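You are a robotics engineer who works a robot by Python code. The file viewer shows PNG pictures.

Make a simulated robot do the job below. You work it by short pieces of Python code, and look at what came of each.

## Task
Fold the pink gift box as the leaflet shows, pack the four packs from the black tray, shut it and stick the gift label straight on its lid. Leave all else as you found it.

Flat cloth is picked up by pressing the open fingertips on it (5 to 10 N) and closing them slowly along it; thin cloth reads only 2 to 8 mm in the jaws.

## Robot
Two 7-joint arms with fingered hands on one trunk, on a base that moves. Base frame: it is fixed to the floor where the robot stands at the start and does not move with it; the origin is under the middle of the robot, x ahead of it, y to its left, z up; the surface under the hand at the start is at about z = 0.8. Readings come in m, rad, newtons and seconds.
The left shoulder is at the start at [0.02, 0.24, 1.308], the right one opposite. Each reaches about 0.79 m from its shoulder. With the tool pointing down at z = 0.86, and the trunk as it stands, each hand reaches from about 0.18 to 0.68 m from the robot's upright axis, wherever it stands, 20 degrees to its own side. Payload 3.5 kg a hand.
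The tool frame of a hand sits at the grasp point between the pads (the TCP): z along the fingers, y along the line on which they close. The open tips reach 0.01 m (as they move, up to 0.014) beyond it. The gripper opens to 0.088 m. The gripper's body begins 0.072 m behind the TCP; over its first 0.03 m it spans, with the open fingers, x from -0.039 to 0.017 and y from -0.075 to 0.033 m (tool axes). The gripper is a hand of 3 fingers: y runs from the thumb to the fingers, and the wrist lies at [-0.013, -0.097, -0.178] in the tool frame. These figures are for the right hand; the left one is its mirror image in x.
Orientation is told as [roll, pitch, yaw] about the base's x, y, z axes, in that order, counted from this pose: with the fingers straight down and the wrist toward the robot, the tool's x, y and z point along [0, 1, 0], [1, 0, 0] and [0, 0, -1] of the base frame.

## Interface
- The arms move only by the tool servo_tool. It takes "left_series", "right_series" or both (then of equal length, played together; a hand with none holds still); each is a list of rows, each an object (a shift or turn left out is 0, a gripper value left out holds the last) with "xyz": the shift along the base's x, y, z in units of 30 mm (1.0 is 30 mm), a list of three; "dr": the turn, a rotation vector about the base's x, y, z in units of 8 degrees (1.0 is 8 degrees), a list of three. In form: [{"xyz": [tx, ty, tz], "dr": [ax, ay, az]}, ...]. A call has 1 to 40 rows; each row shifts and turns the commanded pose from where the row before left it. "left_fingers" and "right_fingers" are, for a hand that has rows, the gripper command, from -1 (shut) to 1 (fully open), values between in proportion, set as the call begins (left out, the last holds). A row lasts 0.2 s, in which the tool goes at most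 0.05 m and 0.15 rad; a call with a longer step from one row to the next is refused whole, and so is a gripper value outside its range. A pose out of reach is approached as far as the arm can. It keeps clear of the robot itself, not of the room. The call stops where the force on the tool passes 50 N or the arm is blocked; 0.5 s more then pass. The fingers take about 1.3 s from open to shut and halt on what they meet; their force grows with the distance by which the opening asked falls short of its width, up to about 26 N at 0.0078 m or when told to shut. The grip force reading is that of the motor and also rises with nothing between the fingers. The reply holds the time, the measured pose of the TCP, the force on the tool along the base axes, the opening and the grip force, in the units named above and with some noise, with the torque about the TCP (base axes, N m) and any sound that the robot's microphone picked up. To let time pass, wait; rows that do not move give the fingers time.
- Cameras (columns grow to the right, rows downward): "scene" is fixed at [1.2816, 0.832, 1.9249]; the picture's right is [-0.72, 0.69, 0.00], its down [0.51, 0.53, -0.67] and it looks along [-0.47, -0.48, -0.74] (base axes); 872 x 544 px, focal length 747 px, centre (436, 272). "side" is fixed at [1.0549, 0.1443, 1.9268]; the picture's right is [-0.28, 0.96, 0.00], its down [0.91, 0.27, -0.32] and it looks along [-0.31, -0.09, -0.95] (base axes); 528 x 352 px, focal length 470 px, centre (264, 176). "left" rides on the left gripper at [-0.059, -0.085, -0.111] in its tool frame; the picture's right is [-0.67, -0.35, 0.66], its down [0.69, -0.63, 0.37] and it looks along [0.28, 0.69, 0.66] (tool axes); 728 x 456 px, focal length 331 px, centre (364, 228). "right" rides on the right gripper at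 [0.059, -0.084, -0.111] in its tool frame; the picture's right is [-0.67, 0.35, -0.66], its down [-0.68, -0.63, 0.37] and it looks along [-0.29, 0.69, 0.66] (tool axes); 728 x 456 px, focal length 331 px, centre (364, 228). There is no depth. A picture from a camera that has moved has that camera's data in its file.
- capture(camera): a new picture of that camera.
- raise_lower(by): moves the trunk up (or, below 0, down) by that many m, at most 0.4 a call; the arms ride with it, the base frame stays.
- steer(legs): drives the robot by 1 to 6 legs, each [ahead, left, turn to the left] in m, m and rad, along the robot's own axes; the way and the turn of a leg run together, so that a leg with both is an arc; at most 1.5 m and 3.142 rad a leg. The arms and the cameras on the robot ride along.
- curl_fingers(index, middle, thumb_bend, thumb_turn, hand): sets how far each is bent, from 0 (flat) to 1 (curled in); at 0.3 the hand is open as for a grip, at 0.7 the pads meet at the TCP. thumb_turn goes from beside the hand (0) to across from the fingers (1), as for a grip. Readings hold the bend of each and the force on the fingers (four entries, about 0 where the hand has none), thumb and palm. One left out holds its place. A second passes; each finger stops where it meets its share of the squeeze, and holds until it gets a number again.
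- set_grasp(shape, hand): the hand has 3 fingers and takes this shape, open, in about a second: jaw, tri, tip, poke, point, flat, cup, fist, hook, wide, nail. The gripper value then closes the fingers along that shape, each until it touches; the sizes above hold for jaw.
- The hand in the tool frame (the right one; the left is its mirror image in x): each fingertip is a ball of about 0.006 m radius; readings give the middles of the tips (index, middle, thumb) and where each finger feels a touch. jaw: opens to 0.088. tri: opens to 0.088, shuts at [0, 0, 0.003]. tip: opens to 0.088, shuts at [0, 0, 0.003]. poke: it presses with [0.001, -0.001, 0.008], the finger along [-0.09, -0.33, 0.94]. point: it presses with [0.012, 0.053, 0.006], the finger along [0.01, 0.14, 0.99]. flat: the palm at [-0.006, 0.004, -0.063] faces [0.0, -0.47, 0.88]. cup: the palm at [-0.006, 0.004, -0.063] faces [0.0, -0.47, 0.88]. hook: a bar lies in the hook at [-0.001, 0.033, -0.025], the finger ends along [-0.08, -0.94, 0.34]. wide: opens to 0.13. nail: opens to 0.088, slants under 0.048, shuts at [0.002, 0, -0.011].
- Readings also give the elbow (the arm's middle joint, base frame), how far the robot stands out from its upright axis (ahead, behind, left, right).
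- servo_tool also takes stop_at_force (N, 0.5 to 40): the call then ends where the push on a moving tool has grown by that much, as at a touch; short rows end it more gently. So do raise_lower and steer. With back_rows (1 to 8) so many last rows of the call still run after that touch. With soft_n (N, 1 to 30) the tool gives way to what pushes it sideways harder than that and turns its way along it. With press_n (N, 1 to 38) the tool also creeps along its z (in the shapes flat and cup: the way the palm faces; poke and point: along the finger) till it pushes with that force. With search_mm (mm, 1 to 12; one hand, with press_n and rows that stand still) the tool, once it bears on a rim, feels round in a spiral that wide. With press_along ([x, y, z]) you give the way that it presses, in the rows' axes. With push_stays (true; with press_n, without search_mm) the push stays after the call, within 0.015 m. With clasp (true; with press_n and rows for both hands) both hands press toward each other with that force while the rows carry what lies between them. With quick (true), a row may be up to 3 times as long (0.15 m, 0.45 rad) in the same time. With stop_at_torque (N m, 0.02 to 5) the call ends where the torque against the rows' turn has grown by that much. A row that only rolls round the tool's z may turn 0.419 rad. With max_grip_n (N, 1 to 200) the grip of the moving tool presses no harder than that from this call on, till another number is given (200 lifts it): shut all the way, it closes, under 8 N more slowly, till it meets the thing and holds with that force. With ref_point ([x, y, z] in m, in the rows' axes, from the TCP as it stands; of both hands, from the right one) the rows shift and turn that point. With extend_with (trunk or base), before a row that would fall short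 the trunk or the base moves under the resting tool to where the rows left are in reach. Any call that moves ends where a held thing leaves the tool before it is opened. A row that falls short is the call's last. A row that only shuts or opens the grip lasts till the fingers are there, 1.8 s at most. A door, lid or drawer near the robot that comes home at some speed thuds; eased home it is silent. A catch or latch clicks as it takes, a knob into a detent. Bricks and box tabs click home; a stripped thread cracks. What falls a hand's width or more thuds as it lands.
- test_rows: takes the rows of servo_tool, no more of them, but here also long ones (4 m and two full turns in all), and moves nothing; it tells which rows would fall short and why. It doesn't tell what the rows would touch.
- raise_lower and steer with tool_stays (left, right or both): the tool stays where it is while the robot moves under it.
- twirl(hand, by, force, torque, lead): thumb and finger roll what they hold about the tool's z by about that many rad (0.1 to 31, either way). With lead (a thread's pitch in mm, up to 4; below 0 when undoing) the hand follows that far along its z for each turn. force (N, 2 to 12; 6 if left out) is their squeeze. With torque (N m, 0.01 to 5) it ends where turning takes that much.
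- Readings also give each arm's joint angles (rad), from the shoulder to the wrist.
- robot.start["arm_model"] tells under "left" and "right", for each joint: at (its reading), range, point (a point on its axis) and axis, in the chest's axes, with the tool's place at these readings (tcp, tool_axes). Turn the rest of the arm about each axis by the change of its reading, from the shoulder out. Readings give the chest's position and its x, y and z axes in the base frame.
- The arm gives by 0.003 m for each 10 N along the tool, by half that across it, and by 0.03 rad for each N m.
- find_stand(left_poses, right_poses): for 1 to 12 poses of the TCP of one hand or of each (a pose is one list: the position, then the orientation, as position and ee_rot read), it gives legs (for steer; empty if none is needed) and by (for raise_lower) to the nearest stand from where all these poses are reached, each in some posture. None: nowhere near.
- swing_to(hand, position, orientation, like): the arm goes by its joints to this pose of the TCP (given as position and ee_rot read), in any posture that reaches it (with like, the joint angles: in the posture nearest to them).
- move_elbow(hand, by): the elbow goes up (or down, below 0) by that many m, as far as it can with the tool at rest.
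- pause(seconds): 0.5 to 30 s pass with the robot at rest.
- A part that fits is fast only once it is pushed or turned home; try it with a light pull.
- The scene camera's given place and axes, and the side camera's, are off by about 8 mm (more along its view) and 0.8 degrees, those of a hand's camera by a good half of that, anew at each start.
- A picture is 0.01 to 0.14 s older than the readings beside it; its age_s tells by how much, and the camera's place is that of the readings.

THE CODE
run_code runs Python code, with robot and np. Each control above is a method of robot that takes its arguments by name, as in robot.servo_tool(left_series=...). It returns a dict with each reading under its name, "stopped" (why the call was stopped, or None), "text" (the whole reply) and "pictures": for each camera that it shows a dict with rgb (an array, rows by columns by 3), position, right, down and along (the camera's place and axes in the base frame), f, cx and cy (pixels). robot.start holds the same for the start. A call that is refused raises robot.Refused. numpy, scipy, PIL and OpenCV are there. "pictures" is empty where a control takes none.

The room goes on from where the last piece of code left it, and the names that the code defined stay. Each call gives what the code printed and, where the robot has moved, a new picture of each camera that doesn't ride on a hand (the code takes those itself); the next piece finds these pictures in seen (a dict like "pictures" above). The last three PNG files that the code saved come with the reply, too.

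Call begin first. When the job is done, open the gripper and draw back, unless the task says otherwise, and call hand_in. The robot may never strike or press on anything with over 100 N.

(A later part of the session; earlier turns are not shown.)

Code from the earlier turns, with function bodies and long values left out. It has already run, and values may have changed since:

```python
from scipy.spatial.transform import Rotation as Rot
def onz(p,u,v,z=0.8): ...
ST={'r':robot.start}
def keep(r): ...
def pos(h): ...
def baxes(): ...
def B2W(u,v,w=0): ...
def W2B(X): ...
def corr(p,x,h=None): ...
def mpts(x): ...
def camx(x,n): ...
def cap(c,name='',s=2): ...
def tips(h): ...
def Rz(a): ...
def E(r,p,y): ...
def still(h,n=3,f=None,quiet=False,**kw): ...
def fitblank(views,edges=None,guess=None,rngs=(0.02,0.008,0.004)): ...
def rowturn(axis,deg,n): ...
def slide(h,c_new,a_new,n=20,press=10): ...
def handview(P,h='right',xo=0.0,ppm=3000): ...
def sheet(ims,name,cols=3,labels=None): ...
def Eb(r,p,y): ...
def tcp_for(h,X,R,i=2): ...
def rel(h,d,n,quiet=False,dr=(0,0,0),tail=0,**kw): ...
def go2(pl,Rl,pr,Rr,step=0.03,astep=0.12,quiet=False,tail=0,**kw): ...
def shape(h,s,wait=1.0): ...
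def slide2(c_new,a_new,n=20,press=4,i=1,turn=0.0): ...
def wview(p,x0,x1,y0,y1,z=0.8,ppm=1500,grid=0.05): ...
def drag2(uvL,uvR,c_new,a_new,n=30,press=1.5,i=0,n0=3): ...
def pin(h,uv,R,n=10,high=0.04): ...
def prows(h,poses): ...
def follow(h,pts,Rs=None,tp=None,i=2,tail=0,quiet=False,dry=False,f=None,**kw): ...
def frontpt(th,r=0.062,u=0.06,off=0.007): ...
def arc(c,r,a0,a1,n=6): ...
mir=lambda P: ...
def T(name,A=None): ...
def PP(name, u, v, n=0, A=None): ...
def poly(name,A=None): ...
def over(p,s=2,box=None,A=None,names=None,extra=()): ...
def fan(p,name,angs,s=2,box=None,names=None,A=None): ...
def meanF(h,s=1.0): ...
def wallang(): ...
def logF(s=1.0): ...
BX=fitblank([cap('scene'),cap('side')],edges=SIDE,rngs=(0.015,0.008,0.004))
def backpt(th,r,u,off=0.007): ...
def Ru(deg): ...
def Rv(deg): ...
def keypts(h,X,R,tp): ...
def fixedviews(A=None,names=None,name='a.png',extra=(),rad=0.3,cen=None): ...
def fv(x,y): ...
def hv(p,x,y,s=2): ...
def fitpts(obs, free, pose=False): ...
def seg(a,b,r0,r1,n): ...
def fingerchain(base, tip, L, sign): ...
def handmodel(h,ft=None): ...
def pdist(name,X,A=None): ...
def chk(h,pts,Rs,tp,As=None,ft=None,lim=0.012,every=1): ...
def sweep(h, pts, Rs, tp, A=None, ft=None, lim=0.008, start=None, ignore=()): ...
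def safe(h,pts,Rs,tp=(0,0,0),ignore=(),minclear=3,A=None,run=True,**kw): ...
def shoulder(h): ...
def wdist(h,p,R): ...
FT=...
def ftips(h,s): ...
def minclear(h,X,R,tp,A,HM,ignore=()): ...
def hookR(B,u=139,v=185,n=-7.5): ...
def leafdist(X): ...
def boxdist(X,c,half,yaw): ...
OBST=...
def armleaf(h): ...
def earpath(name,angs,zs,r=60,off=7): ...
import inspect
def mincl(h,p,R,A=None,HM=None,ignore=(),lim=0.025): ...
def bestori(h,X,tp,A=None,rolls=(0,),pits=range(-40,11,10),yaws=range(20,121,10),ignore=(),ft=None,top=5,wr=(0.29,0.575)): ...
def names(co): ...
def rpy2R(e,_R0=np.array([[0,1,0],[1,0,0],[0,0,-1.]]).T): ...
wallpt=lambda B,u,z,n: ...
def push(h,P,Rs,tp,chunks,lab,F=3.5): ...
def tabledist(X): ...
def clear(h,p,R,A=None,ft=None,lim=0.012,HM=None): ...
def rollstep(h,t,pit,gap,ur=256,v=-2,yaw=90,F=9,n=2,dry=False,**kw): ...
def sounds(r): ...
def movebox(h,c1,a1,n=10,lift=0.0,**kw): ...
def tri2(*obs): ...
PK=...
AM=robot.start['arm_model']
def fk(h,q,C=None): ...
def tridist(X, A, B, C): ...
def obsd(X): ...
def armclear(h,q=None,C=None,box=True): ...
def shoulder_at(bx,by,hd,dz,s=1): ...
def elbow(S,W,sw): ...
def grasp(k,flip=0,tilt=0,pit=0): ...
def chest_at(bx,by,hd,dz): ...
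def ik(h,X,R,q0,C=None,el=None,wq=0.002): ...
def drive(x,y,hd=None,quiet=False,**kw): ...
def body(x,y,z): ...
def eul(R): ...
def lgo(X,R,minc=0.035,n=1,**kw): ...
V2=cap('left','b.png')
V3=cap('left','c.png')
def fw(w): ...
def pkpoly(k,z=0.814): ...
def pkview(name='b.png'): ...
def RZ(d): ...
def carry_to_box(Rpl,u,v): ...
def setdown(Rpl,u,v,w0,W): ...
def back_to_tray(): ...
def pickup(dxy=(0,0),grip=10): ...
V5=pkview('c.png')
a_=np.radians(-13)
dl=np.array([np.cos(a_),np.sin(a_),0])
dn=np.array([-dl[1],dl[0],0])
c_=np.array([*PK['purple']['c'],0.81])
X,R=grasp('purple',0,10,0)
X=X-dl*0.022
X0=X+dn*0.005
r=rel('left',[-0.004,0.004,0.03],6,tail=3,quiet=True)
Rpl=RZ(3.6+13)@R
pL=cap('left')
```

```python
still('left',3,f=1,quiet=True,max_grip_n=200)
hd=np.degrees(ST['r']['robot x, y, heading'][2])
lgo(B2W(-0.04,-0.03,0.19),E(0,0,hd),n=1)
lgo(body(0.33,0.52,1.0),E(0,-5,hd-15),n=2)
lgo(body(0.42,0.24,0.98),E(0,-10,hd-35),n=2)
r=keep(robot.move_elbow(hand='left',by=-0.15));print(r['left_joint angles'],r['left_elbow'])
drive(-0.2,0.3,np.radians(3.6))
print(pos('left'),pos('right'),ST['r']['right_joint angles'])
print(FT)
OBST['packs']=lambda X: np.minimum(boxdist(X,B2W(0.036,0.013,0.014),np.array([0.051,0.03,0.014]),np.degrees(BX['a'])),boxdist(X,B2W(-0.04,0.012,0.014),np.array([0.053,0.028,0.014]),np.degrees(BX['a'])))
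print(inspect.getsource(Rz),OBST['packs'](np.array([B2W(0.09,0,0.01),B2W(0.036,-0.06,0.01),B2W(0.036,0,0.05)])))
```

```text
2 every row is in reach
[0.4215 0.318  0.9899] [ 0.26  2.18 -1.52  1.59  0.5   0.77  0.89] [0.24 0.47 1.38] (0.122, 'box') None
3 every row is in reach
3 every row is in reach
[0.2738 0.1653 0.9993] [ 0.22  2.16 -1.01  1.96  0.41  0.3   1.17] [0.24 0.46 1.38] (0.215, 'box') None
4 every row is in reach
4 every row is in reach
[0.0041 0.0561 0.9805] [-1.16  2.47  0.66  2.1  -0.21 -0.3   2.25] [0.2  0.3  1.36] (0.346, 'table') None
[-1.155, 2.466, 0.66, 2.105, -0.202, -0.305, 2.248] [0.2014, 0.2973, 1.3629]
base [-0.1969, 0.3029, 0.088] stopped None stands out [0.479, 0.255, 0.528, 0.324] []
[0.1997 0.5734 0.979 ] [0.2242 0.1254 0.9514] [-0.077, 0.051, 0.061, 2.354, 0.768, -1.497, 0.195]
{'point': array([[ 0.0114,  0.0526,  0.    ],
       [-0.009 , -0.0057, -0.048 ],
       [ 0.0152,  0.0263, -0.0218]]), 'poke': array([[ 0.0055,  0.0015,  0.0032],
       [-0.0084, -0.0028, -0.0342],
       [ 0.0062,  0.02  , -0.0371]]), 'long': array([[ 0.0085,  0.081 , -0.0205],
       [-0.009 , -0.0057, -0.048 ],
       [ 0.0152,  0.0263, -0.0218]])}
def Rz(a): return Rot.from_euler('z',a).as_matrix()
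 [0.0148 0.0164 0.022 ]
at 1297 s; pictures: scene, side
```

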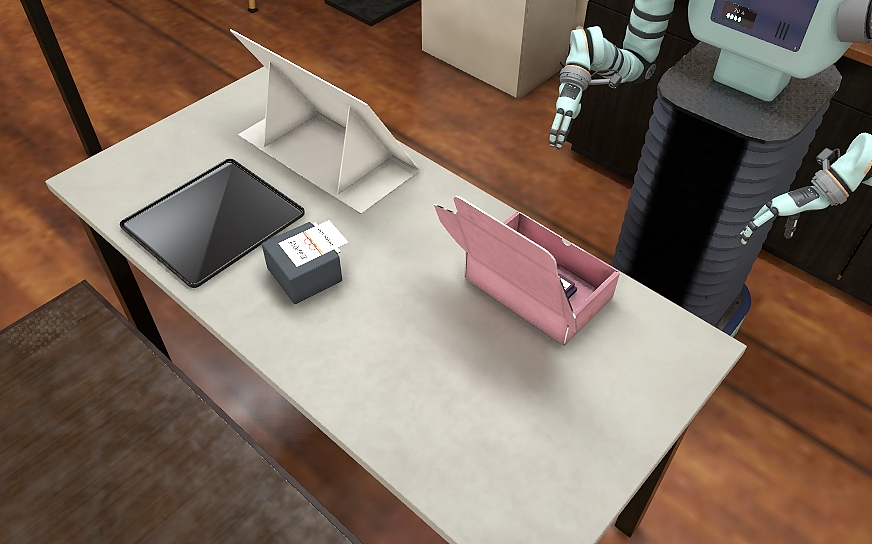

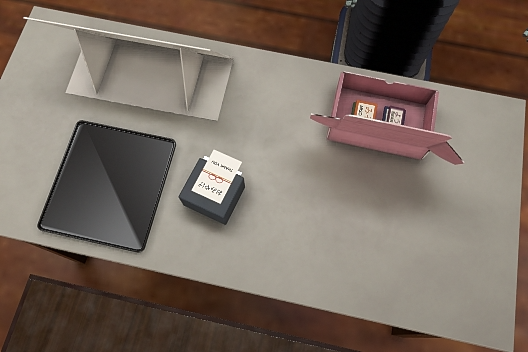

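```python
OBST['packs']=lambda X: np.minimum(boxdist(X,B2W(0.036,0.013,0.014),np.array([0.051,0.03,0.014]),BX['a']),boxdist(X,B2W(-0.04,0.012,0.014),np.array([0.053,0.028,0.014]),BX['a']))
def chestnow(): return np.array(ST['r']['chest position']),np.array(ST['r']['chest axes']).T
def swing(h,X,R,like):
    q,err,el=ik(h,np.array(X),R,np.array(like,float),chestnow());print('ik',np.round(q,2),round(err,4),np.round(el,2))
    r=keep(robot.swing_to(hand=h,position=[float(a) for a in X],orientation=eul(R),like=[float(a) for a in q]));print(pos(h),r[h+'_joint angles'],r[h+'_elbow'],r['stopped']);return r
swing('left',body(0.42,0.22,1.0),E(0,-5,-10),[0.5,0.5,-0.4,2.2,1.2,-1.7,0.5])
def jawft(h,w):
    s=1 if h=='right' else -1;y=w/2+0.006
    return np.array([[0.005*s,y,0.003],[-0.009*s,y,0.003],[0,-y,0.003]])
def twistpose(h,al,lid,a=19,w=0.028,vf=256,extra=0.0,off=7.5):
    s=1 if h=='right' else -1;nm='fR' if s>0 else 'fL';A={nm:al,'lid':lid}
    M=T(nm,A);e1=M[:3,0]*s;e2=M[:3,1];n=M[:3,2];ft=jawft(h,w);D=(ft[1,1]-ft[2,1])*1000
    g=np.arctan2(9,D)+np.arcsin((2*off+extra)/np.hypot(D,9))
    y=-e1*np.cos(g)+n*np.sin(g);z=-e2;R=np.array([np.cross(y,z),y,z]).T
    Xm=PP(nm,s*(112+a),vf,off+extra/2,A);p=Xm-R@ft[1]
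    return p,R,A,ft
for al in (0,30,60,90,110):
    p,R,A,ft=twistpose('right',al,-23)
    W=p+R@[-0.013,-0.097,-0.178];th=np.linalg.inv(T('fR',A))@[*(p+R@ft[2]),1]
    print(al,np.round(np.degrees(eul(R))),'W',np.round(W,3),'thumb',np.round(th[:3]*1000,1),[round(np.linalg.norm(W-shoulder_at(bx,by,np.radians(hd_),-0.07,-1)),3) for bx,by,hd_ in((0.08,0.28,25),(0.07,0.25,35),(0.1,0.28,4))],clear('right',p,R,A,ft=ft,lim=0.01))
print(clear('left',B2W(-0.091,0,0.011),Eb(0,-2,0),ft=jawft('left',0.088),lim=0.02))
```

```text
ik [ 0.3   0.61 -0.14  2.3   1.18 -1.93  0.99] 0.0 [-0.1   0.72  1.  ]
[0.2026 0.5594 1.0007] [0.302, 0.654, -0.166, 2.313, 1.189, -1.911, 1.025] [-0.1013, 0.7272, 1.0083] None
0 [ 19. -12. 126.] W [0.714 0.069 1.113] thumb [169.2 256.   -7.5] [np.float64(0.515), np.float64(0.492), np.float64(0.575)] ['middle-lid:9', 'middle-fR:1', 'thumb-fR:1']
30 [22. -2. 97.] W [0.655 0.049 1.138] thumb [169.2 256.   -7.5] [np.float64(0.452), np.float64(0.43), np.float64(0.512)] ['middle-lid:9', 'middle-fR:1', 'thumb-fR:1']
60 [20. 10. 69.] W [0.594 0.065 1.163] thumb [169.2 256.   -7.5] [np.float64(0.388), np.float64(0.365), np.float64(0.449)] ['middle-lid:6', 'middle-tuck:8', 'middle-fR:1', 'thumb-fR:1']
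90 [13. 18. 40.] W [0.549 0.111 1.18 ] thumb [169.2 256.   -7.5] [np.float64(0.341), np.float64(0.319), np.float64(0.406)] ['index-lid:7', 'middle-lid:-1', 'middle-tuck:3', 'palm-tuck:10', 'middle-fR:1', 'thumb-fR:1']
110 [ 6. 22. 19.] W [0.533 0.152 1.186] thumb [169.2 256.   -7.5] [np.float64(0.332), np.float64(0.311), np.float64(0.399)] ['index-lid:-3', 'middle-lid:-7', 'index-tuck:2', 'middle-tuck:-1', 'palm-tuck:7', 'middle-fR:1', 'thumb-fR:1']
['index-base:2', 'middle-base:2', 'thumb-base:-2', 'ring-F:16', 'thumbbase-eFL:19', 'middle-eBL:12', 'palm-eBL:19', 'middle-SL:17', 'palm-SL:16', 'middle-spL:11', 'thumbbase-spL:17', 'palm-spL:11', 'ring-spL:19', 'middle-IL:11', 'thumbbase-IL:17', 'thumb-IL:20', 'palm-IL:11', 'ring-IL:19', 'index-table:4', 'middle-table:4', 'thumb-table:0', 'index-packs:11', 'thumb-packs:16']
at 1301 s; pictures: scene, side
```

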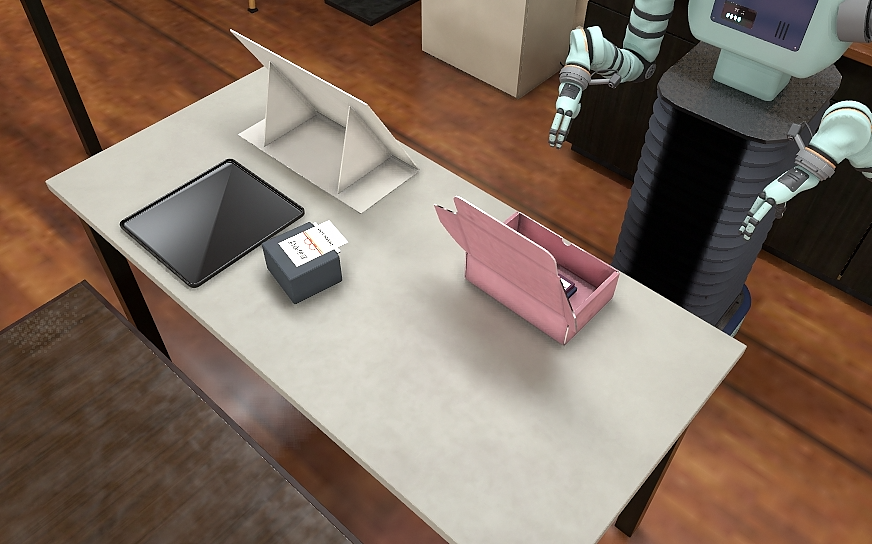

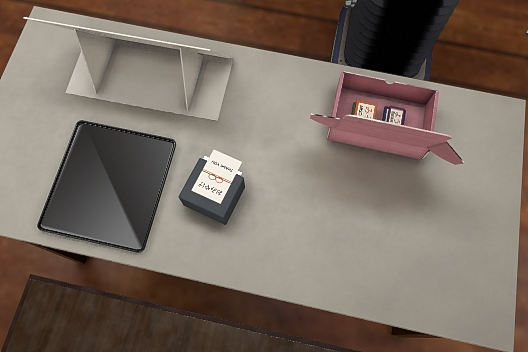

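```python
import inspect
fixedviews(name='a.png')
```

```text
at 1301 s; pictures: a.png
```

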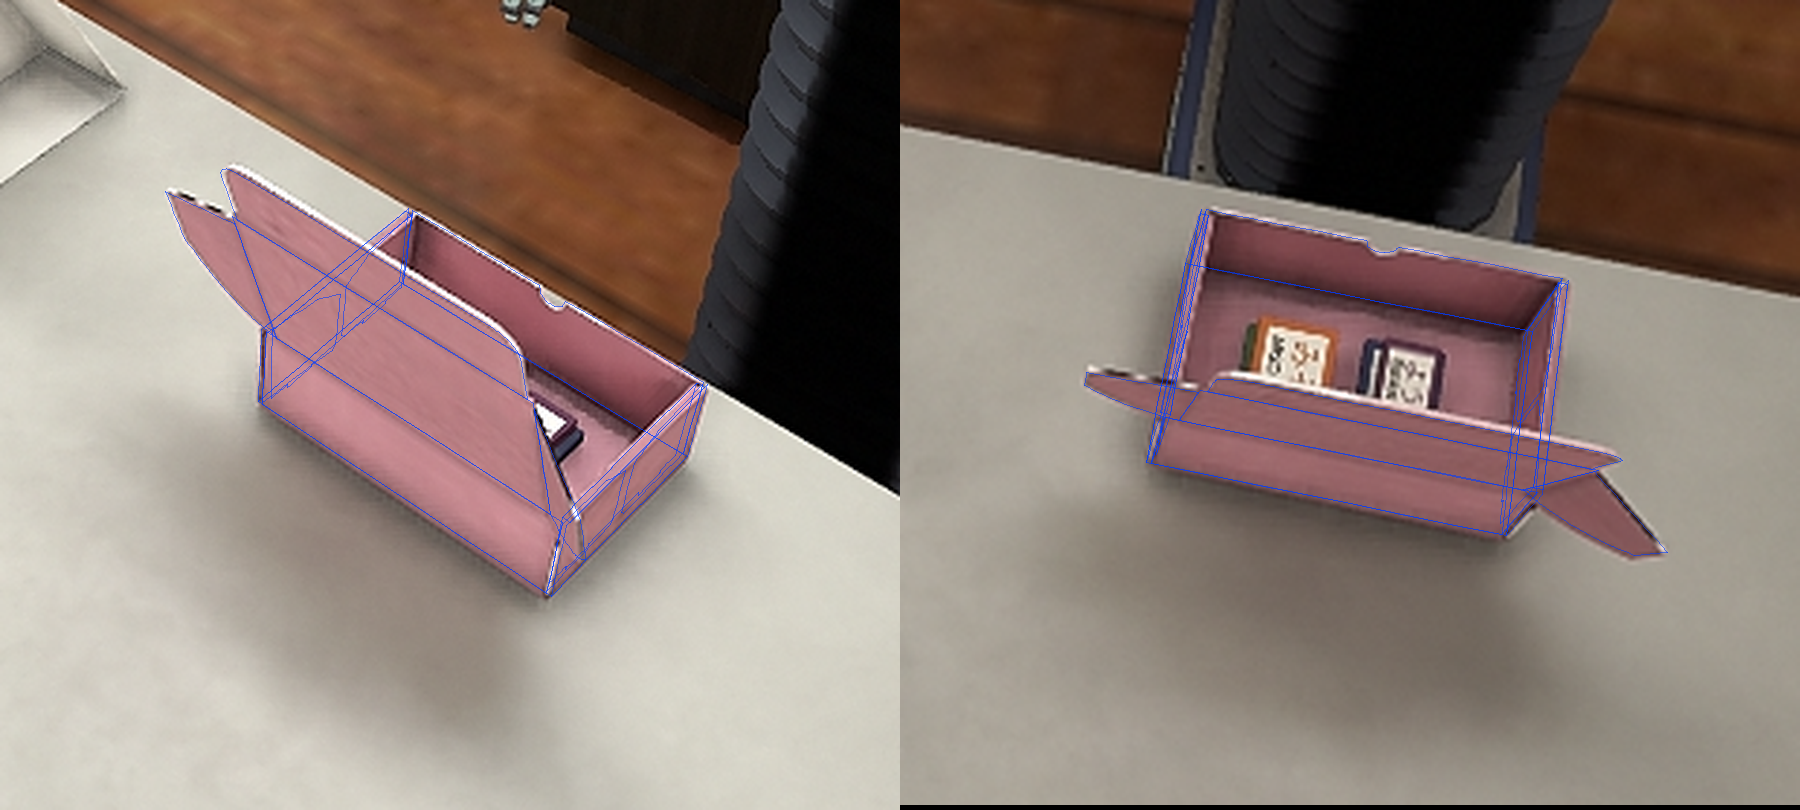

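```python
from scipy.optimize import brentq
def twist2(h,al,lid,a=24,w=0.024,vf=262,extra=0.0,off=7.5,tau=0.0,psi=0.0):
    # tau: lean the hand toward the thumb side (deg); psi: lean about tool y
    s=1 if h=='right' else -1;nm='fR' if s>0 else 'fL';A={nm:al,'lid':lid}
    M=T(nm,A);e1=M[:3,0]*s;e2=M[:3,1];n=M[:3,2];ft=jawft(h,w)
    def Rg(g):
        y=-e1*np.cos(g)+n*np.sin(g);z=-e2;R=np.array([np.cross(y,z),y,z]).T
        return R@Rot.from_euler('x',-tau,degrees=True).as_matrix()@Rot.from_euler('y',psi*s,degrees=True).as_matrix()
    def f(g):
        R=Rg(g);return min((R@(ft[k]-ft[2]))@n for k in (0,1))*1000-(2*off+extra)
    g=brentq(f,0,np.pi/2+0.2);R=Rg(g);k=int(np.argmin([(R@ft[k])@n for k in (0,1)]))
    p=PP(nm,s*(112+a),vf,off+extra/2,A)-R@ft[k]
    loc=(np.linalg.inv(M)@np.c_[ft@R.T+p,np.ones(3)].T).T[:,:3]*1000;loc[:,0]=loc[:,0]*s-112
    return p,R,A,ft,np.degrees(g),loc
for a,w,tau in [(24,0.024,0),(26,0.024,0),(22,0.026,10),(22,0.026,20),(26,0.022,10)]:
    print('a',a,'w',w,'tau',tau)
    for al in (0,60,90,112):
        p,R,A,ft,g,loc=twist2('right',al,-23,a,w,tau=tau)
        print('  ',al,round(g),np.round(loc,0).tolist() if al==0 else '',clear('right',p,R,A,ft,lim=0.008),np.round(p+R@[-0.013,-0.097,-0.178],3))
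```

```text
a 24 w 0.024 tau 0
   0 38 [[33.0, 262.0, 19.0], [24.0, 262.0, 7.0], [58.0, 262.0, -8.0]] ['middle-fR:1', 'thumb-fR:1'] [0.72  0.07  1.117]
   60 38  ['middle-fR:1', 'thumb-fR:1'] [0.6   0.062 1.167]
   90 38  ['middle-lid:4', 'middle-tuck:7', 'middle-fR:1', 'thumb-fR:1'] [0.553 0.106 1.185]
   112 38  ['index-lid:1', 'middle-lid:-3', 'index-tuck:4', 'middle-tuck:0', 'middle-fR:1', 'thumb-fR:1'] [0.534 0.152 1.192]
a 26 w 0.024 tau 0
   0 38 [[35.0, 262.0, 19.0], [26.0, 262.0, 8.0], [60.0, 262.0, -7.0]] ['middle-fR:1', 'thumb-fR:1'] [0.72  0.068 1.117]
   60 38  ['middle-fR:1', 'thumb-fR:1'] [0.599 0.061 1.168]
   90 38  ['middle-lid:6', 'middle-fR:1', 'thumb-fR:1'] [0.551 0.106 1.186]
   112 38  ['index-lid:3', 'middle-lid:-1', 'index-tuck:6', 'middle-tuck:2', 'middle-fR:1', 'thumb-fR:1'] [0.533 0.152 1.192]
a 22 w 0.026 tau 10
   0 36 [[30.0, 262.0, 19.0], [22.0, 262.0, 8.0], [57.0, 255.0, -8.0]] ['middle-fR:1', 'thumb-fR:1'] [0.728 0.046 1.09 ]
   60 36  ['middle-fR:1', 'thumb-fR:1'] [0.581 0.034 1.151]
   90 36  ['middle-lid:7', 'middle-fR:1', 'thumb-fR:1'] [0.522 0.088 1.174]
   112 36  ['index-lid:5', 'middle-lid:1', 'middle-tuck:5', 'middle-fR:1', 'thumb-fR:1'] [0.5   0.144 1.182]
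a 22 w 0.026 tau 20
   0 38 [[31.0, 262.0, 19.0], [22.0, 262.0, 8.0], [56.0, 249.0, -7.0]] ['middle-fR:1', 'thumb-fR:1'] [0.736 0.03  1.057]
   60 38  ['middle-fR:1', 'thumb-fR:1'] [0.567 0.008 1.127]
   90 38  ['middle-fR:1', 'thumb-fR:1'] [0.497 0.067 1.155]
   112 38  ['middle-lid:6', 'middle-fR:1', 'thumb-fR:1'] [0.469 0.131 1.165]
a 26 w 0.022 tau 10
   0 41 [[35.0, 262.0, 18.0], [26.0, 262.0, 8.0], [57.0, 256.0, -7.0]] ['middle-fR:1', 'thumb-fR:1'] [0.734 0.051 1.087]
   60 41  ['middle-fR:1', 'thumb-fR:1'] [0.588 0.031 1.148]
   90 41  ['middle-fR:1', 'thumb-fR:1'] [0.527 0.081 1.172]
   112 41  ['middle-lid:5', 'middle-fR:1', 'thumb-fR:1'] [0.502 0.136 1.181]
at 1301 s; pictures: none, as the robot has not moved
```

```python
def simpath(h,poses,C,q0,verbose=True):
    q=np.array(q0,float);out=[]
    for p,R in poses:
        q,err,el=ik(h,np.array(p),R,q,C,wq=0.02);c=armclear(h,q,C);out.append((q,err,el,c))
        if verbose: print('    ',np.round(q,2),round(err,4),np.round(el,2),c)
    return out
print(np.round(AM['right']['range'],2).tolist());print(np.round(AM['left']['range'],2).tolist())
TW=dict(a=23,w=0.024,vf=262,tau=15)
posesR=[twist2('right',al,-23,**TW)[:2] for al in (0,30,60,90,112)]
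for st in [(0.075,0.27,30,-0.07),(0.075,0.27,30,0.0),(0.08,0.30,20,0.0),(0.08,0.33,30,0.05)]:
    C=chest_at(st[0],st[1],np.radians(st[2]),st[3]);print(st)
    simpath('right',posesR,C,[0.6,0.6,0,1.2,1.0,-1.3,0.2])
```

```text
[[-1.15, 2.97], [-0.4, 2.57], [-2.57, 2.57], [0.03, 2.51], [-2.86, 2.86], [-2.86, 2.86], [-3.0, 3.0]]
[[-1.15, 2.97], [-0.4, 2.57], [-2.57, 2.57], [0.03, 2.51], [-2.86, 2.86], [-2.86, 2.86], [-3.0, 3.0]]
(0.075, 0.27, 30, -0.07)
     [ 0.36  0.96 -0.08  1.37  2.81 -2.3  -0.51] 0.0666 [ 0.43 -0.07  1.08] (0.013, 'leaflet')
     [ 0.17  0.99  0.09  1.56  2.67 -2.01 -0.3 ] 0.0 [ 0.4  -0.11  1.07] (-0.004, 'leaflet')
     [-0.04  0.9   0.29  1.97  2.14 -1.68  0.14] 0.0 [ 0.35 -0.13  1.05] (0.031, 'leaflet')
     [-0.04  0.86  0.23  2.27  1.62 -1.71  0.86] 0.0001 [ 0.34 -0.12  1.04] (0.066, 'leaflet')
     [ 0.12  0.9   0.    2.37  1.42 -2.01  1.51] 0.0001 [ 0.38 -0.1   1.05] (0.064, 'box')
(0.075, 0.27, 30, 0.0)
     [ 0.47  0.79 -0.14  0.96  2.81 -2.56 -0.59] 0.0397 [ 0.44 -0.03  1.13] (0.048, 'leaflet')
     [ 0.2   0.77  0.12  1.34  2.51 -2.16 -0.36] 0.0 [ 0.38 -0.07  1.1 ] (0.024, 'leaflet')
     [-0.01  0.63  0.29  1.8   1.98 -1.84  0.03] 0.0 [ 0.32 -0.08  1.07] (0.059, 'leaflet')
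     [-0.05  0.47  0.25  2.12  1.42 -1.84  0.59] 0.0 [ 0.29 -0.05  1.04] (0.068, 'box')
     [ 0.01  0.34  0.13  2.21  1.06 -2.06  1.02] 0.0 [ 0.28 -0.01  1.02] (0.064, 'box')
(0.08, 0.3, 20, 0.0)
     [ 1.    0.57 -0.42  0.08  2.81 -2.81 -0.87] 0.0391 [0.47 0.08 1.2 ] (0.071, 'box')
     [ 0.96  0.62 -0.33  0.08  2.74 -2.62 -0.68] 0.0713 [0.47 0.06 1.2 ] (0.079, 'box')
     [ 0.95  0.62 -0.29  0.08  2.45 -2.25 -0.6 ] 0.1582 [0.47 0.05 1.2 ] (0.084, 'box')
     [ 1.02  0.56 -0.28  0.08  2.05 -1.93 -0.32] 0.2352 [0.47 0.08 1.21] (0.089, 'box')
     [ 1.16  0.44 -0.31  0.08  1.53 -1.76  0.2 ] 0.2685 [0.48 0.13 1.23] (0.045, 'box')
(0.08, 0.33, 30, 0.05)
     [ 0.76  0.72 -0.35  0.08  2.81 -2.81 -1.01] 0.0254 [0.48 0.1  1.23] (0.07, 'box')
     [ 0.69  0.76 -0.27  0.08  2.75 -2.55 -0.87] 0.0604 [0.47 0.08 1.22] (0.074, 'box')
     [ 0.66  0.76 -0.21  0.08  2.55 -2.21 -0.79] 0.1464 [0.47 0.07 1.21] (0.075, 'box')
     [ 0.7   0.73 -0.19  0.08  2.24 -1.88 -0.56] 0.2279 [0.48 0.08 1.22] (0.076, 'box')
     [ 0.84  0.65 -0.23  0.08  1.76 -1.66 -0.11] 0.2718 [0.49 0.12 1.24] (0.058, 'box')
at 1301 s; pictures: none, as the robot has not moved
```

```python
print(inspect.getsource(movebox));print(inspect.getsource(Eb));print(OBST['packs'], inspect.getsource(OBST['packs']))
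BX0=dict(BX)
for (cx,cy,aa),st in [((0.47,0.30,-35),(0.05,0.32,10,-0.07)),((0.47,0.30,-45),(0.03,0.34,4,-0.07)),((0.47,0.32,-45),(0.03,0.38,4,-0.03))]:
    BX.update(c=np.array([cx,cy,0.8]),a=np.radians(aa))
    posesR=[twist2('right',al,-23,**TW)[:2] for al in (0,30,60,90,112)]
    C=chest_at(st[0],st[1],np.radians(st[2]),st[3]);print(cx,cy,aa,st)
    simpath('right',posesR,C,[0.3,0.7,0,1.5,1.8,-1.8,0.2])
    print('   left pin');simpath('left',[(B2W(-0.091,0,0.01),Eb(0,-2,0))],C,[0.3,0.65,-0.17,1.8,1.19,-1.91,1.03])
BX.update(BX0)
```

```text
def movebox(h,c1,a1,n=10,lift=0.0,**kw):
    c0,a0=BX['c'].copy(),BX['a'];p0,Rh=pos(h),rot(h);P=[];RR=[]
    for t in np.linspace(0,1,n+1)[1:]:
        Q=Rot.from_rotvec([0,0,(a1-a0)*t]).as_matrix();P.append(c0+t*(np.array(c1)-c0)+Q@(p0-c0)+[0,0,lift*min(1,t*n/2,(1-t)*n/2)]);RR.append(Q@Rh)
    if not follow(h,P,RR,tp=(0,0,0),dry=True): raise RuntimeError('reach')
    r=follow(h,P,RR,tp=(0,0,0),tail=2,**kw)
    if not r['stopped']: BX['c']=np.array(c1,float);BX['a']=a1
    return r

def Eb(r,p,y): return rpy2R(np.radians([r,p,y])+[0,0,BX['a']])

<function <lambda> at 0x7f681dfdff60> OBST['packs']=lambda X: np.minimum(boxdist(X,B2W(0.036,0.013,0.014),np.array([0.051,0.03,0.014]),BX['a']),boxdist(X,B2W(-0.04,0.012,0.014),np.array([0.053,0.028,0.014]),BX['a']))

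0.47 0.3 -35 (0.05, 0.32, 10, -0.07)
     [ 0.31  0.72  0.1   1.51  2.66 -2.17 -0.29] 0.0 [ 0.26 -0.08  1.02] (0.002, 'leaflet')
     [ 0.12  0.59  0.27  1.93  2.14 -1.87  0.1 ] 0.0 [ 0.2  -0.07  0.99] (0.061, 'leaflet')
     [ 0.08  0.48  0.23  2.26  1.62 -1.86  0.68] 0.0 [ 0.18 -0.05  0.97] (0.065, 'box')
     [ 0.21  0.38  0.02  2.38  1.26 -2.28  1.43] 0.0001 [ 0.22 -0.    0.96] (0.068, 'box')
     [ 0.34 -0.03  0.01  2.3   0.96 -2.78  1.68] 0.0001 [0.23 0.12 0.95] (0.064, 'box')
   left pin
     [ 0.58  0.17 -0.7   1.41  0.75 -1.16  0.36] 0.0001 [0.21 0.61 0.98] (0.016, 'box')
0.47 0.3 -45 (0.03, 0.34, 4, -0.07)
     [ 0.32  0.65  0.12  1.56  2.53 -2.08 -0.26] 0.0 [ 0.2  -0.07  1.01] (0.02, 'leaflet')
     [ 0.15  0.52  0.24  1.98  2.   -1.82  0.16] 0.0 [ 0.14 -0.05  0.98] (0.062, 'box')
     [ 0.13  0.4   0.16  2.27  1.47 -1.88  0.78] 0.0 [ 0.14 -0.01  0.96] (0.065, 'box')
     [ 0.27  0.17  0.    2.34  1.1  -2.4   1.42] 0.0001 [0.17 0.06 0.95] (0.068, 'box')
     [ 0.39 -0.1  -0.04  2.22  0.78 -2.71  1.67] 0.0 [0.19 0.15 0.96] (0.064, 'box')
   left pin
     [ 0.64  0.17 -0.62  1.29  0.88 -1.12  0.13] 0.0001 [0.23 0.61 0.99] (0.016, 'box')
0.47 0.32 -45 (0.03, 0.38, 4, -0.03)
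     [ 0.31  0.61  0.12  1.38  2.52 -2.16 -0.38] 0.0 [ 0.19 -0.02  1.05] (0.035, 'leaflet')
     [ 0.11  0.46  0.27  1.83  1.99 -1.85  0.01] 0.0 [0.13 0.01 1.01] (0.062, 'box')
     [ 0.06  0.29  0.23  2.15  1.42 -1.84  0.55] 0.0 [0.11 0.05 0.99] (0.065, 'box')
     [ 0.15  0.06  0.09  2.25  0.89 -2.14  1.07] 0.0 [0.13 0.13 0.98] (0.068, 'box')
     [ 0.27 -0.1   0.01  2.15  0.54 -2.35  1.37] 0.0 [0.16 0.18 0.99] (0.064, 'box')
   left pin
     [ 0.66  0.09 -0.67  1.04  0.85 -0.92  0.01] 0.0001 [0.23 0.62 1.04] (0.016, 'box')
at 1301 s; pictures: none, as the robot has not moved
```

```python
drive(-0.01,0.38,np.radians(3.6))
Rg=Eb(0,0,90)
safe('right',[B2W(0.121,-0.005,0.14),B2W(0.120,-0.005,0.105)],[Rg,Rg])
print(ST['r']['right_joint angles'],ST['r']['right_elbow'],armclear('right'))
p=cap('right');over(p).save('b.png')
fixedviews(name='a.png')
```

```text
base [-0.0117, 0.3782, 0.064] stopped None stands out [0.483, 0.263, 0.487, 0.324] []
11 every row is in reach
right p [0.4576 0.1554 0.9058] e [-0.1 -0.1 93.4] F [-0.1, -0.4, 1.0] w 0.0348 ff [0.0, 0.0, 0.0, 0.0, 0.0, 0.1]
  >> stops so far: 1, the hardest at 52 N
t 1306.2 stopped None
   tips [[100.7, -10.7, 103.2], [99.6, 3.2, 102.7], [146.3, -5.5, 104.9]]
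[0.494, 0.637, -0.155, 1.504, 1.99, -2.009, -0.552] [0.2005, -0.0046, 1.0276] (0.071, 'box')
at 1306 s; pictures: scene, side, b.png, a.png
```

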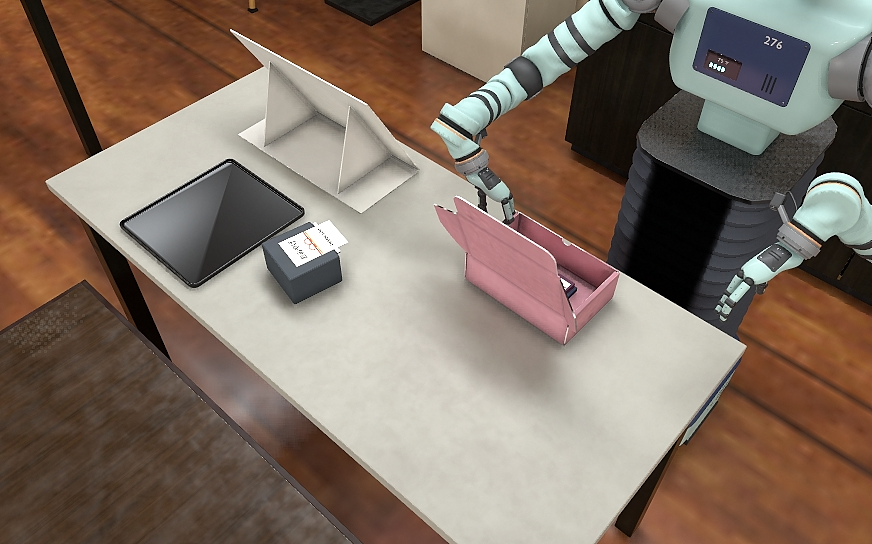

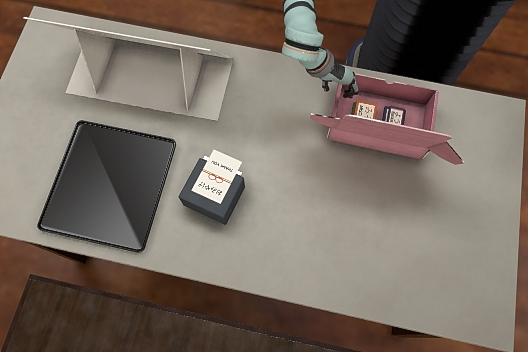

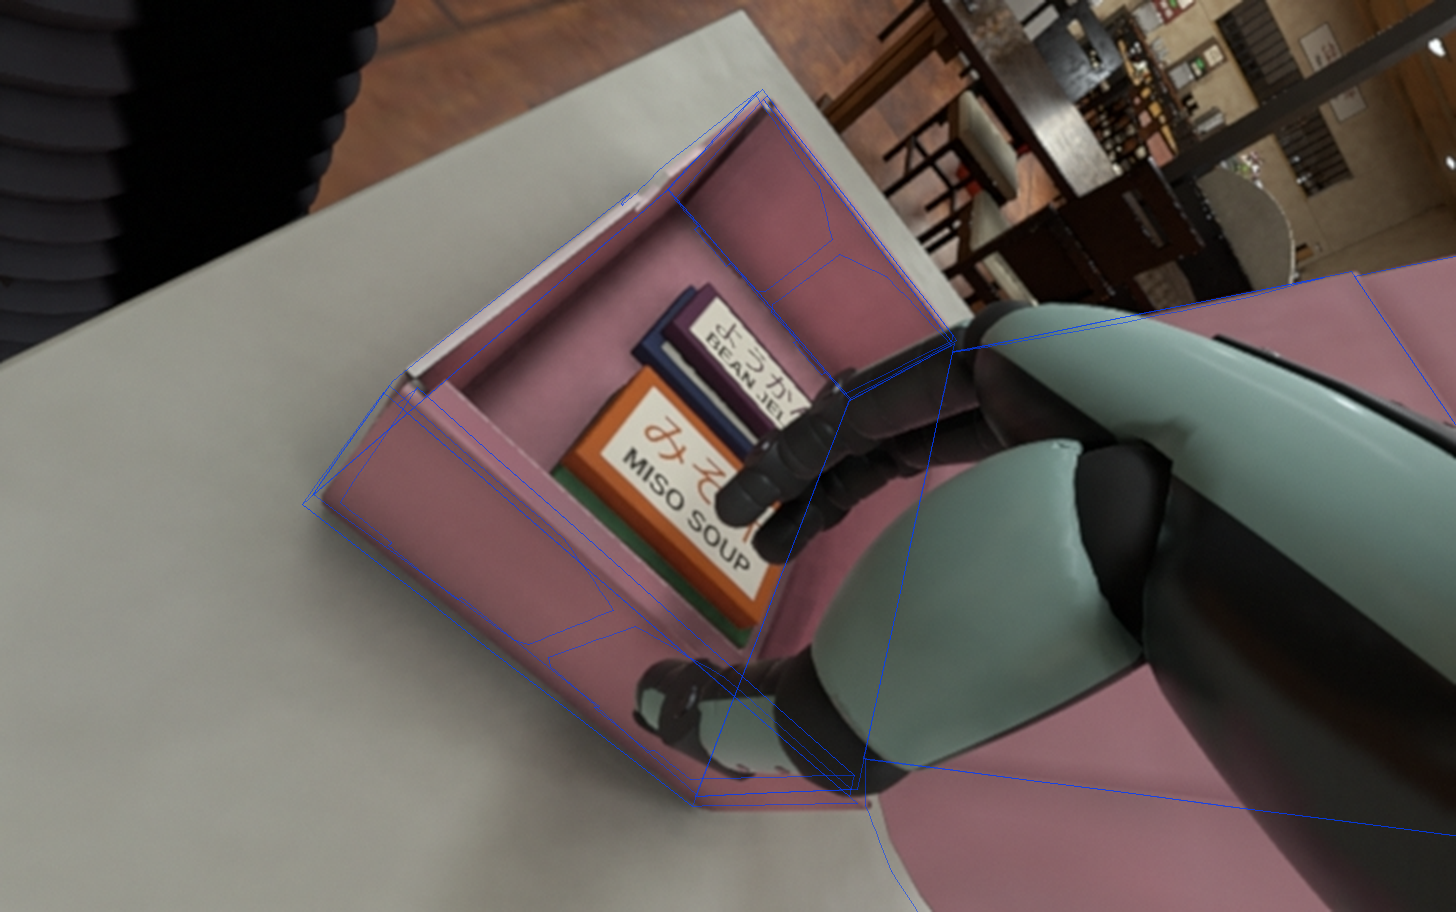

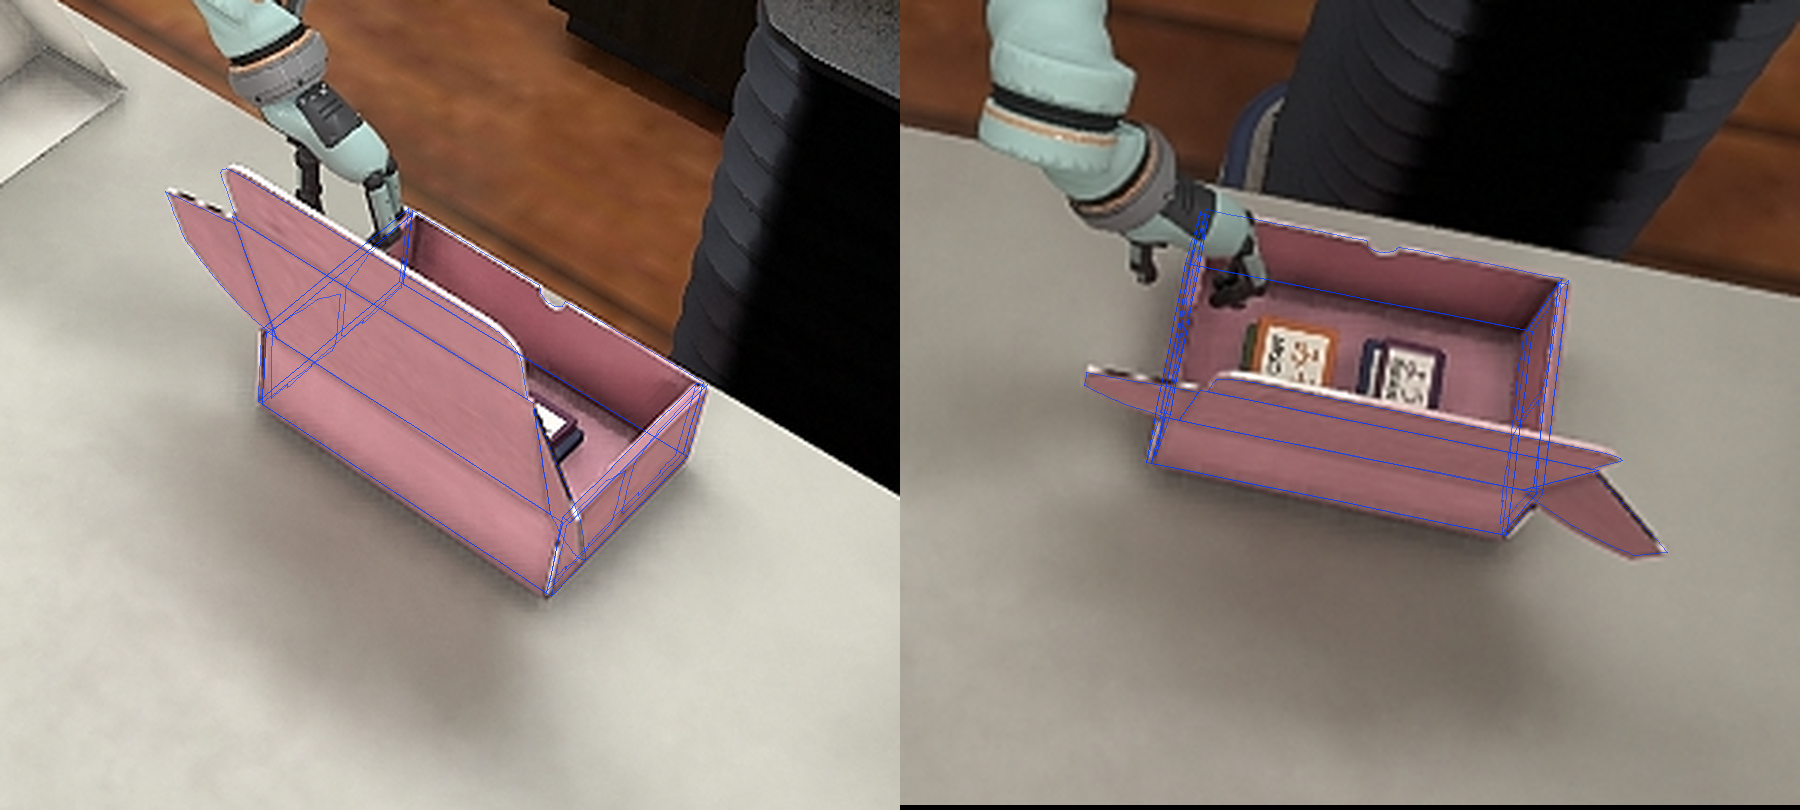

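```python
r=safe('right',[B2W(0.117,-0.005,0.10),B2W(0.117,-0.005,0.045)],[Rg,Rg],stop_at_force=3,minclear=0)
assert not r['stopped']
r=still('right',6,f=-1,max_grip_n=18)
print(np.round(W2B(tips('right'))*1000,1).tolist())
assert 0.003<r['right_gripper_width']<0.016
movebox('right',[0.475,0.42,0.8],np.radians(-40),n=24)
fixedviews(name='a.png')
```

```text
3 every row is in reach
right p [0.4596 0.1638 0.8423] e [ 0.  -0.1 93.4] F [0.3, 0.1, 0.0] w 0.0348 ff [0.1, 0.1, 0.0, 0.0, 0.0, 0.0]
  >> stops so far: 1, the hardest at 52 N
t 1309.2 stopped None
   tips [[92.4, -8.2, 39.7], [91.4, 5.8, 39.2], [138.0, -3.0, 41.4]]
right p [0.4595 0.1637 0.8426] e [ 0.  -0.1 93.3] F [-0.1, 0.5, 0.1] w 0.0033 ff [13.4, 4.7, 0.0, 0.0, 18.3, 0.0]
  >> left_mean force: [-0.07, -0.07, -0.09]
  >> right_mean force: [0.21, 0.2, 0.33]
  >> right_touch: [[0.0101, 0.0028, 0.0039], [-0.0105, 0.0029, 0.0028], [0.0025, -0.0067, 0.003]]
  >> stops so far: 1, the hardest at 52 N
t 1311.5 stopped None
[[108.7, -13.7, 40.0], [108.1, 7.0, 40.5], [124.6, -5.3, 40.3]]
24 every row is in reach
right p [0.4001 0.335  0.8443] e [ 0.2  0.2 50.4] F [-0.4, 1.5, -0.4] w 0.0037 ff [12.5, 5.6, 0.0, 0.1, 17.9, 0.0]
  >> left_mean force: [-0.14, -0.37, -0.12]
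  >> right_mean force: [-0.03, 0.28, 0.62]
  >> right_touch: [[0.0046, 0.0016, 0.0037], [-0.01, 0.0058, 0.003], [0.0007, -0.0075, 0.0021]]
  >> stops so far: 1, the hardest at 52 N
t 1317.2 stopped None
   tips [[-66.5, -52.0, 41.7], [-59.0, -39.4, 41.0], [-52.8, -59.2, 41.2]]
at 1317 s; pictures: scene, side, a.png
```

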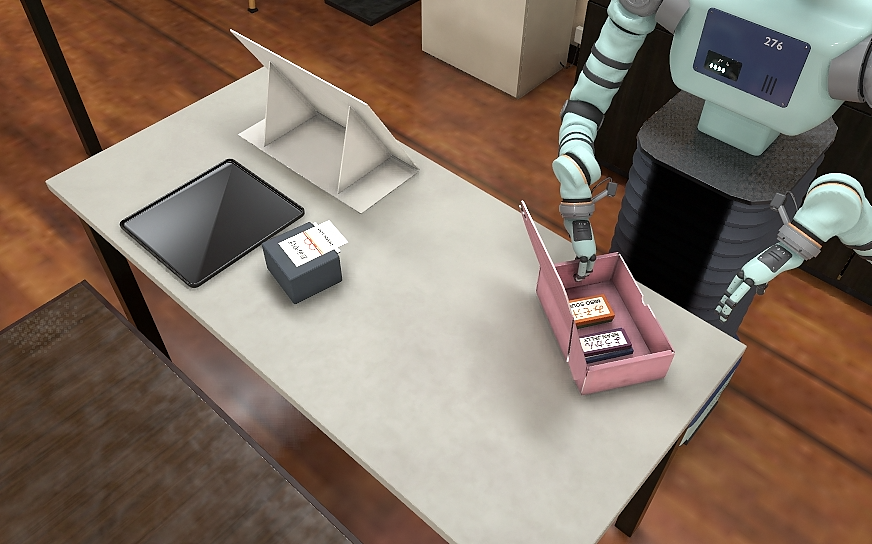

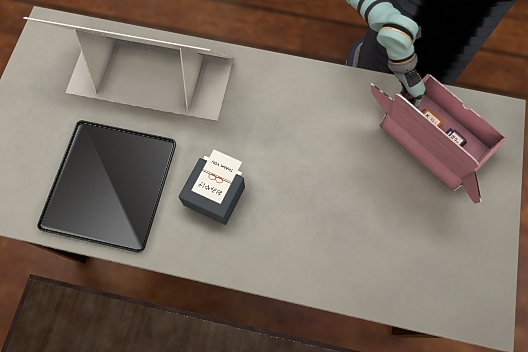

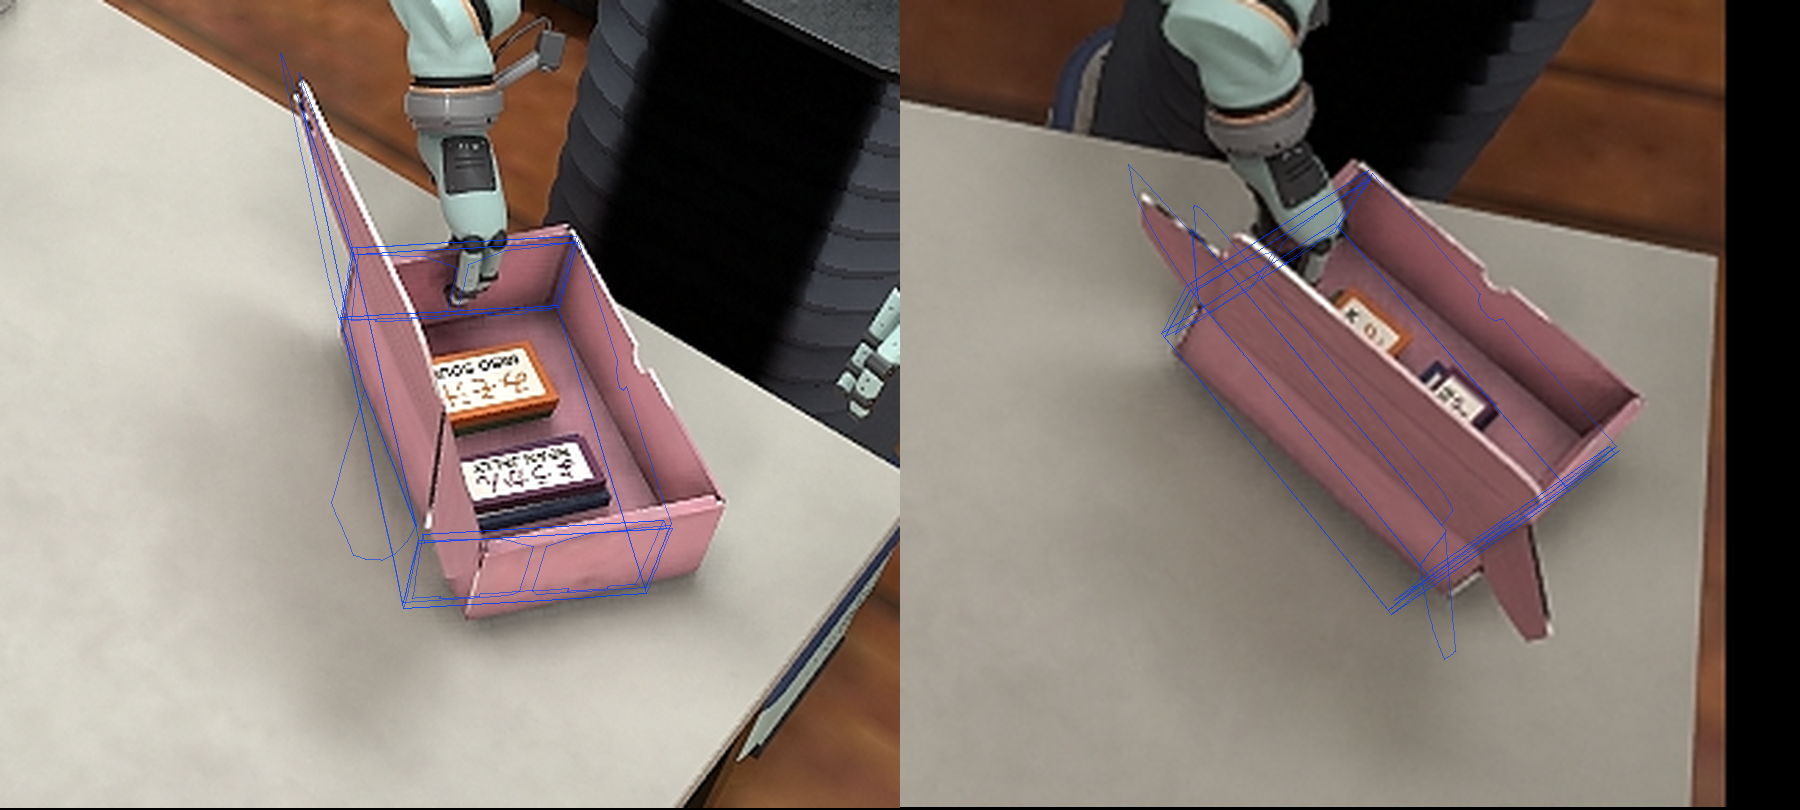

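```python
fitpts([('base',-124.5,79.5,fv(467,617)),('base',-124.5,-79.5,fv(695,572)),('F',-121,-152.5,fv(722,498)),('F',121,-152.5,fv(568,228)),('F',-121,-152.5,fv(1640,398)),('F',121,-152.5,fv(1358,162)),('base',124.5,79.5,fv(1176,354)),('base',-124.5,79.5,fv(1448,596))],[],pose=True)
print(B2W(0.1245,-0.0795,0),B2W(-0.1245,-0.0795,0))
movebox('right',[0.485,0.425,0.8],BX['a']-np.radians(10),n=10)
r=still('right',5,f=fw(0.03),max_grip_n=200)
r=rel('right',[0,0,0.09],6,stop_at_force=3)
fixedviews(name='a.png')
```

```text
{} [0.4612 0.4309 0.8   ] -30.367221031037452 res mm [ 0.7  1.6  1.1 -1.2 -0.   1.3  0.5 -0.   1.1  0.8 -1.   1.2 -2.8 -2.2 -0.3 -0.1]
[0.3296 0.3636 0.8   ] [0.4555 0.5785 0.8   ]
10 every row is in reach
right p [0.4069 0.3401 0.8437] e [ 0.   0.2 40. ] F [-0.9, -0.7, 0.4] w 0.0036 ff [11.8, 7.4, 0.0, 0.0, 19.9, 0.0]
  >> left_mean force: [0.08, 0.08, 0.22]
  >> right_mean force: [-1.18, -0.19, 0.87]
  >> right_touch: [[0.0036, 0.0021, 0.0027], [-0.0093, 0.006, 0.0028], [0.0002, -0.0074, 0.0024]]
  >> stops so far: 1, the hardest at 52 N
t 1319.7 stopped None
   tips [[99.7, -3.8, 41.1], [99.8, 9.2, 40.4], [115.9, -3.6, 40.4]]
right p [0.407  0.34   0.8434] e [ 0.2  0.3 39.9] F [-1.0, -0.7, 1.0] w 0.0305 ff [0.0, 0.0, 0.0, 0.0, 0.1, 0.0]
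  >> left_mean force: [-0.02, -0.04, 0.02]
  >> right_mean force: [-0.28, 0.1, 0.3]
  >> stops so far: 1, the hardest at 52 N
t 1321.9 stopped None
right p [0.4074 0.3403 0.935 ] e [ 0.2  0.3 39.9] F [-1.8, 0.6, 0.5] w 0.0305 ff [0.0, 0.1, 0.1, 0.0, 0.0, 0.1]
  >> stops so far: 1, the hardest at 52 N
t 1325.9 stopped None
   tips [[93.8, -5.2, 131.0], [95.7, 8.9, 131.4], [136.9, -7.6, 132.9]]
at 1326 s; pictures: scene, side, a.png
```

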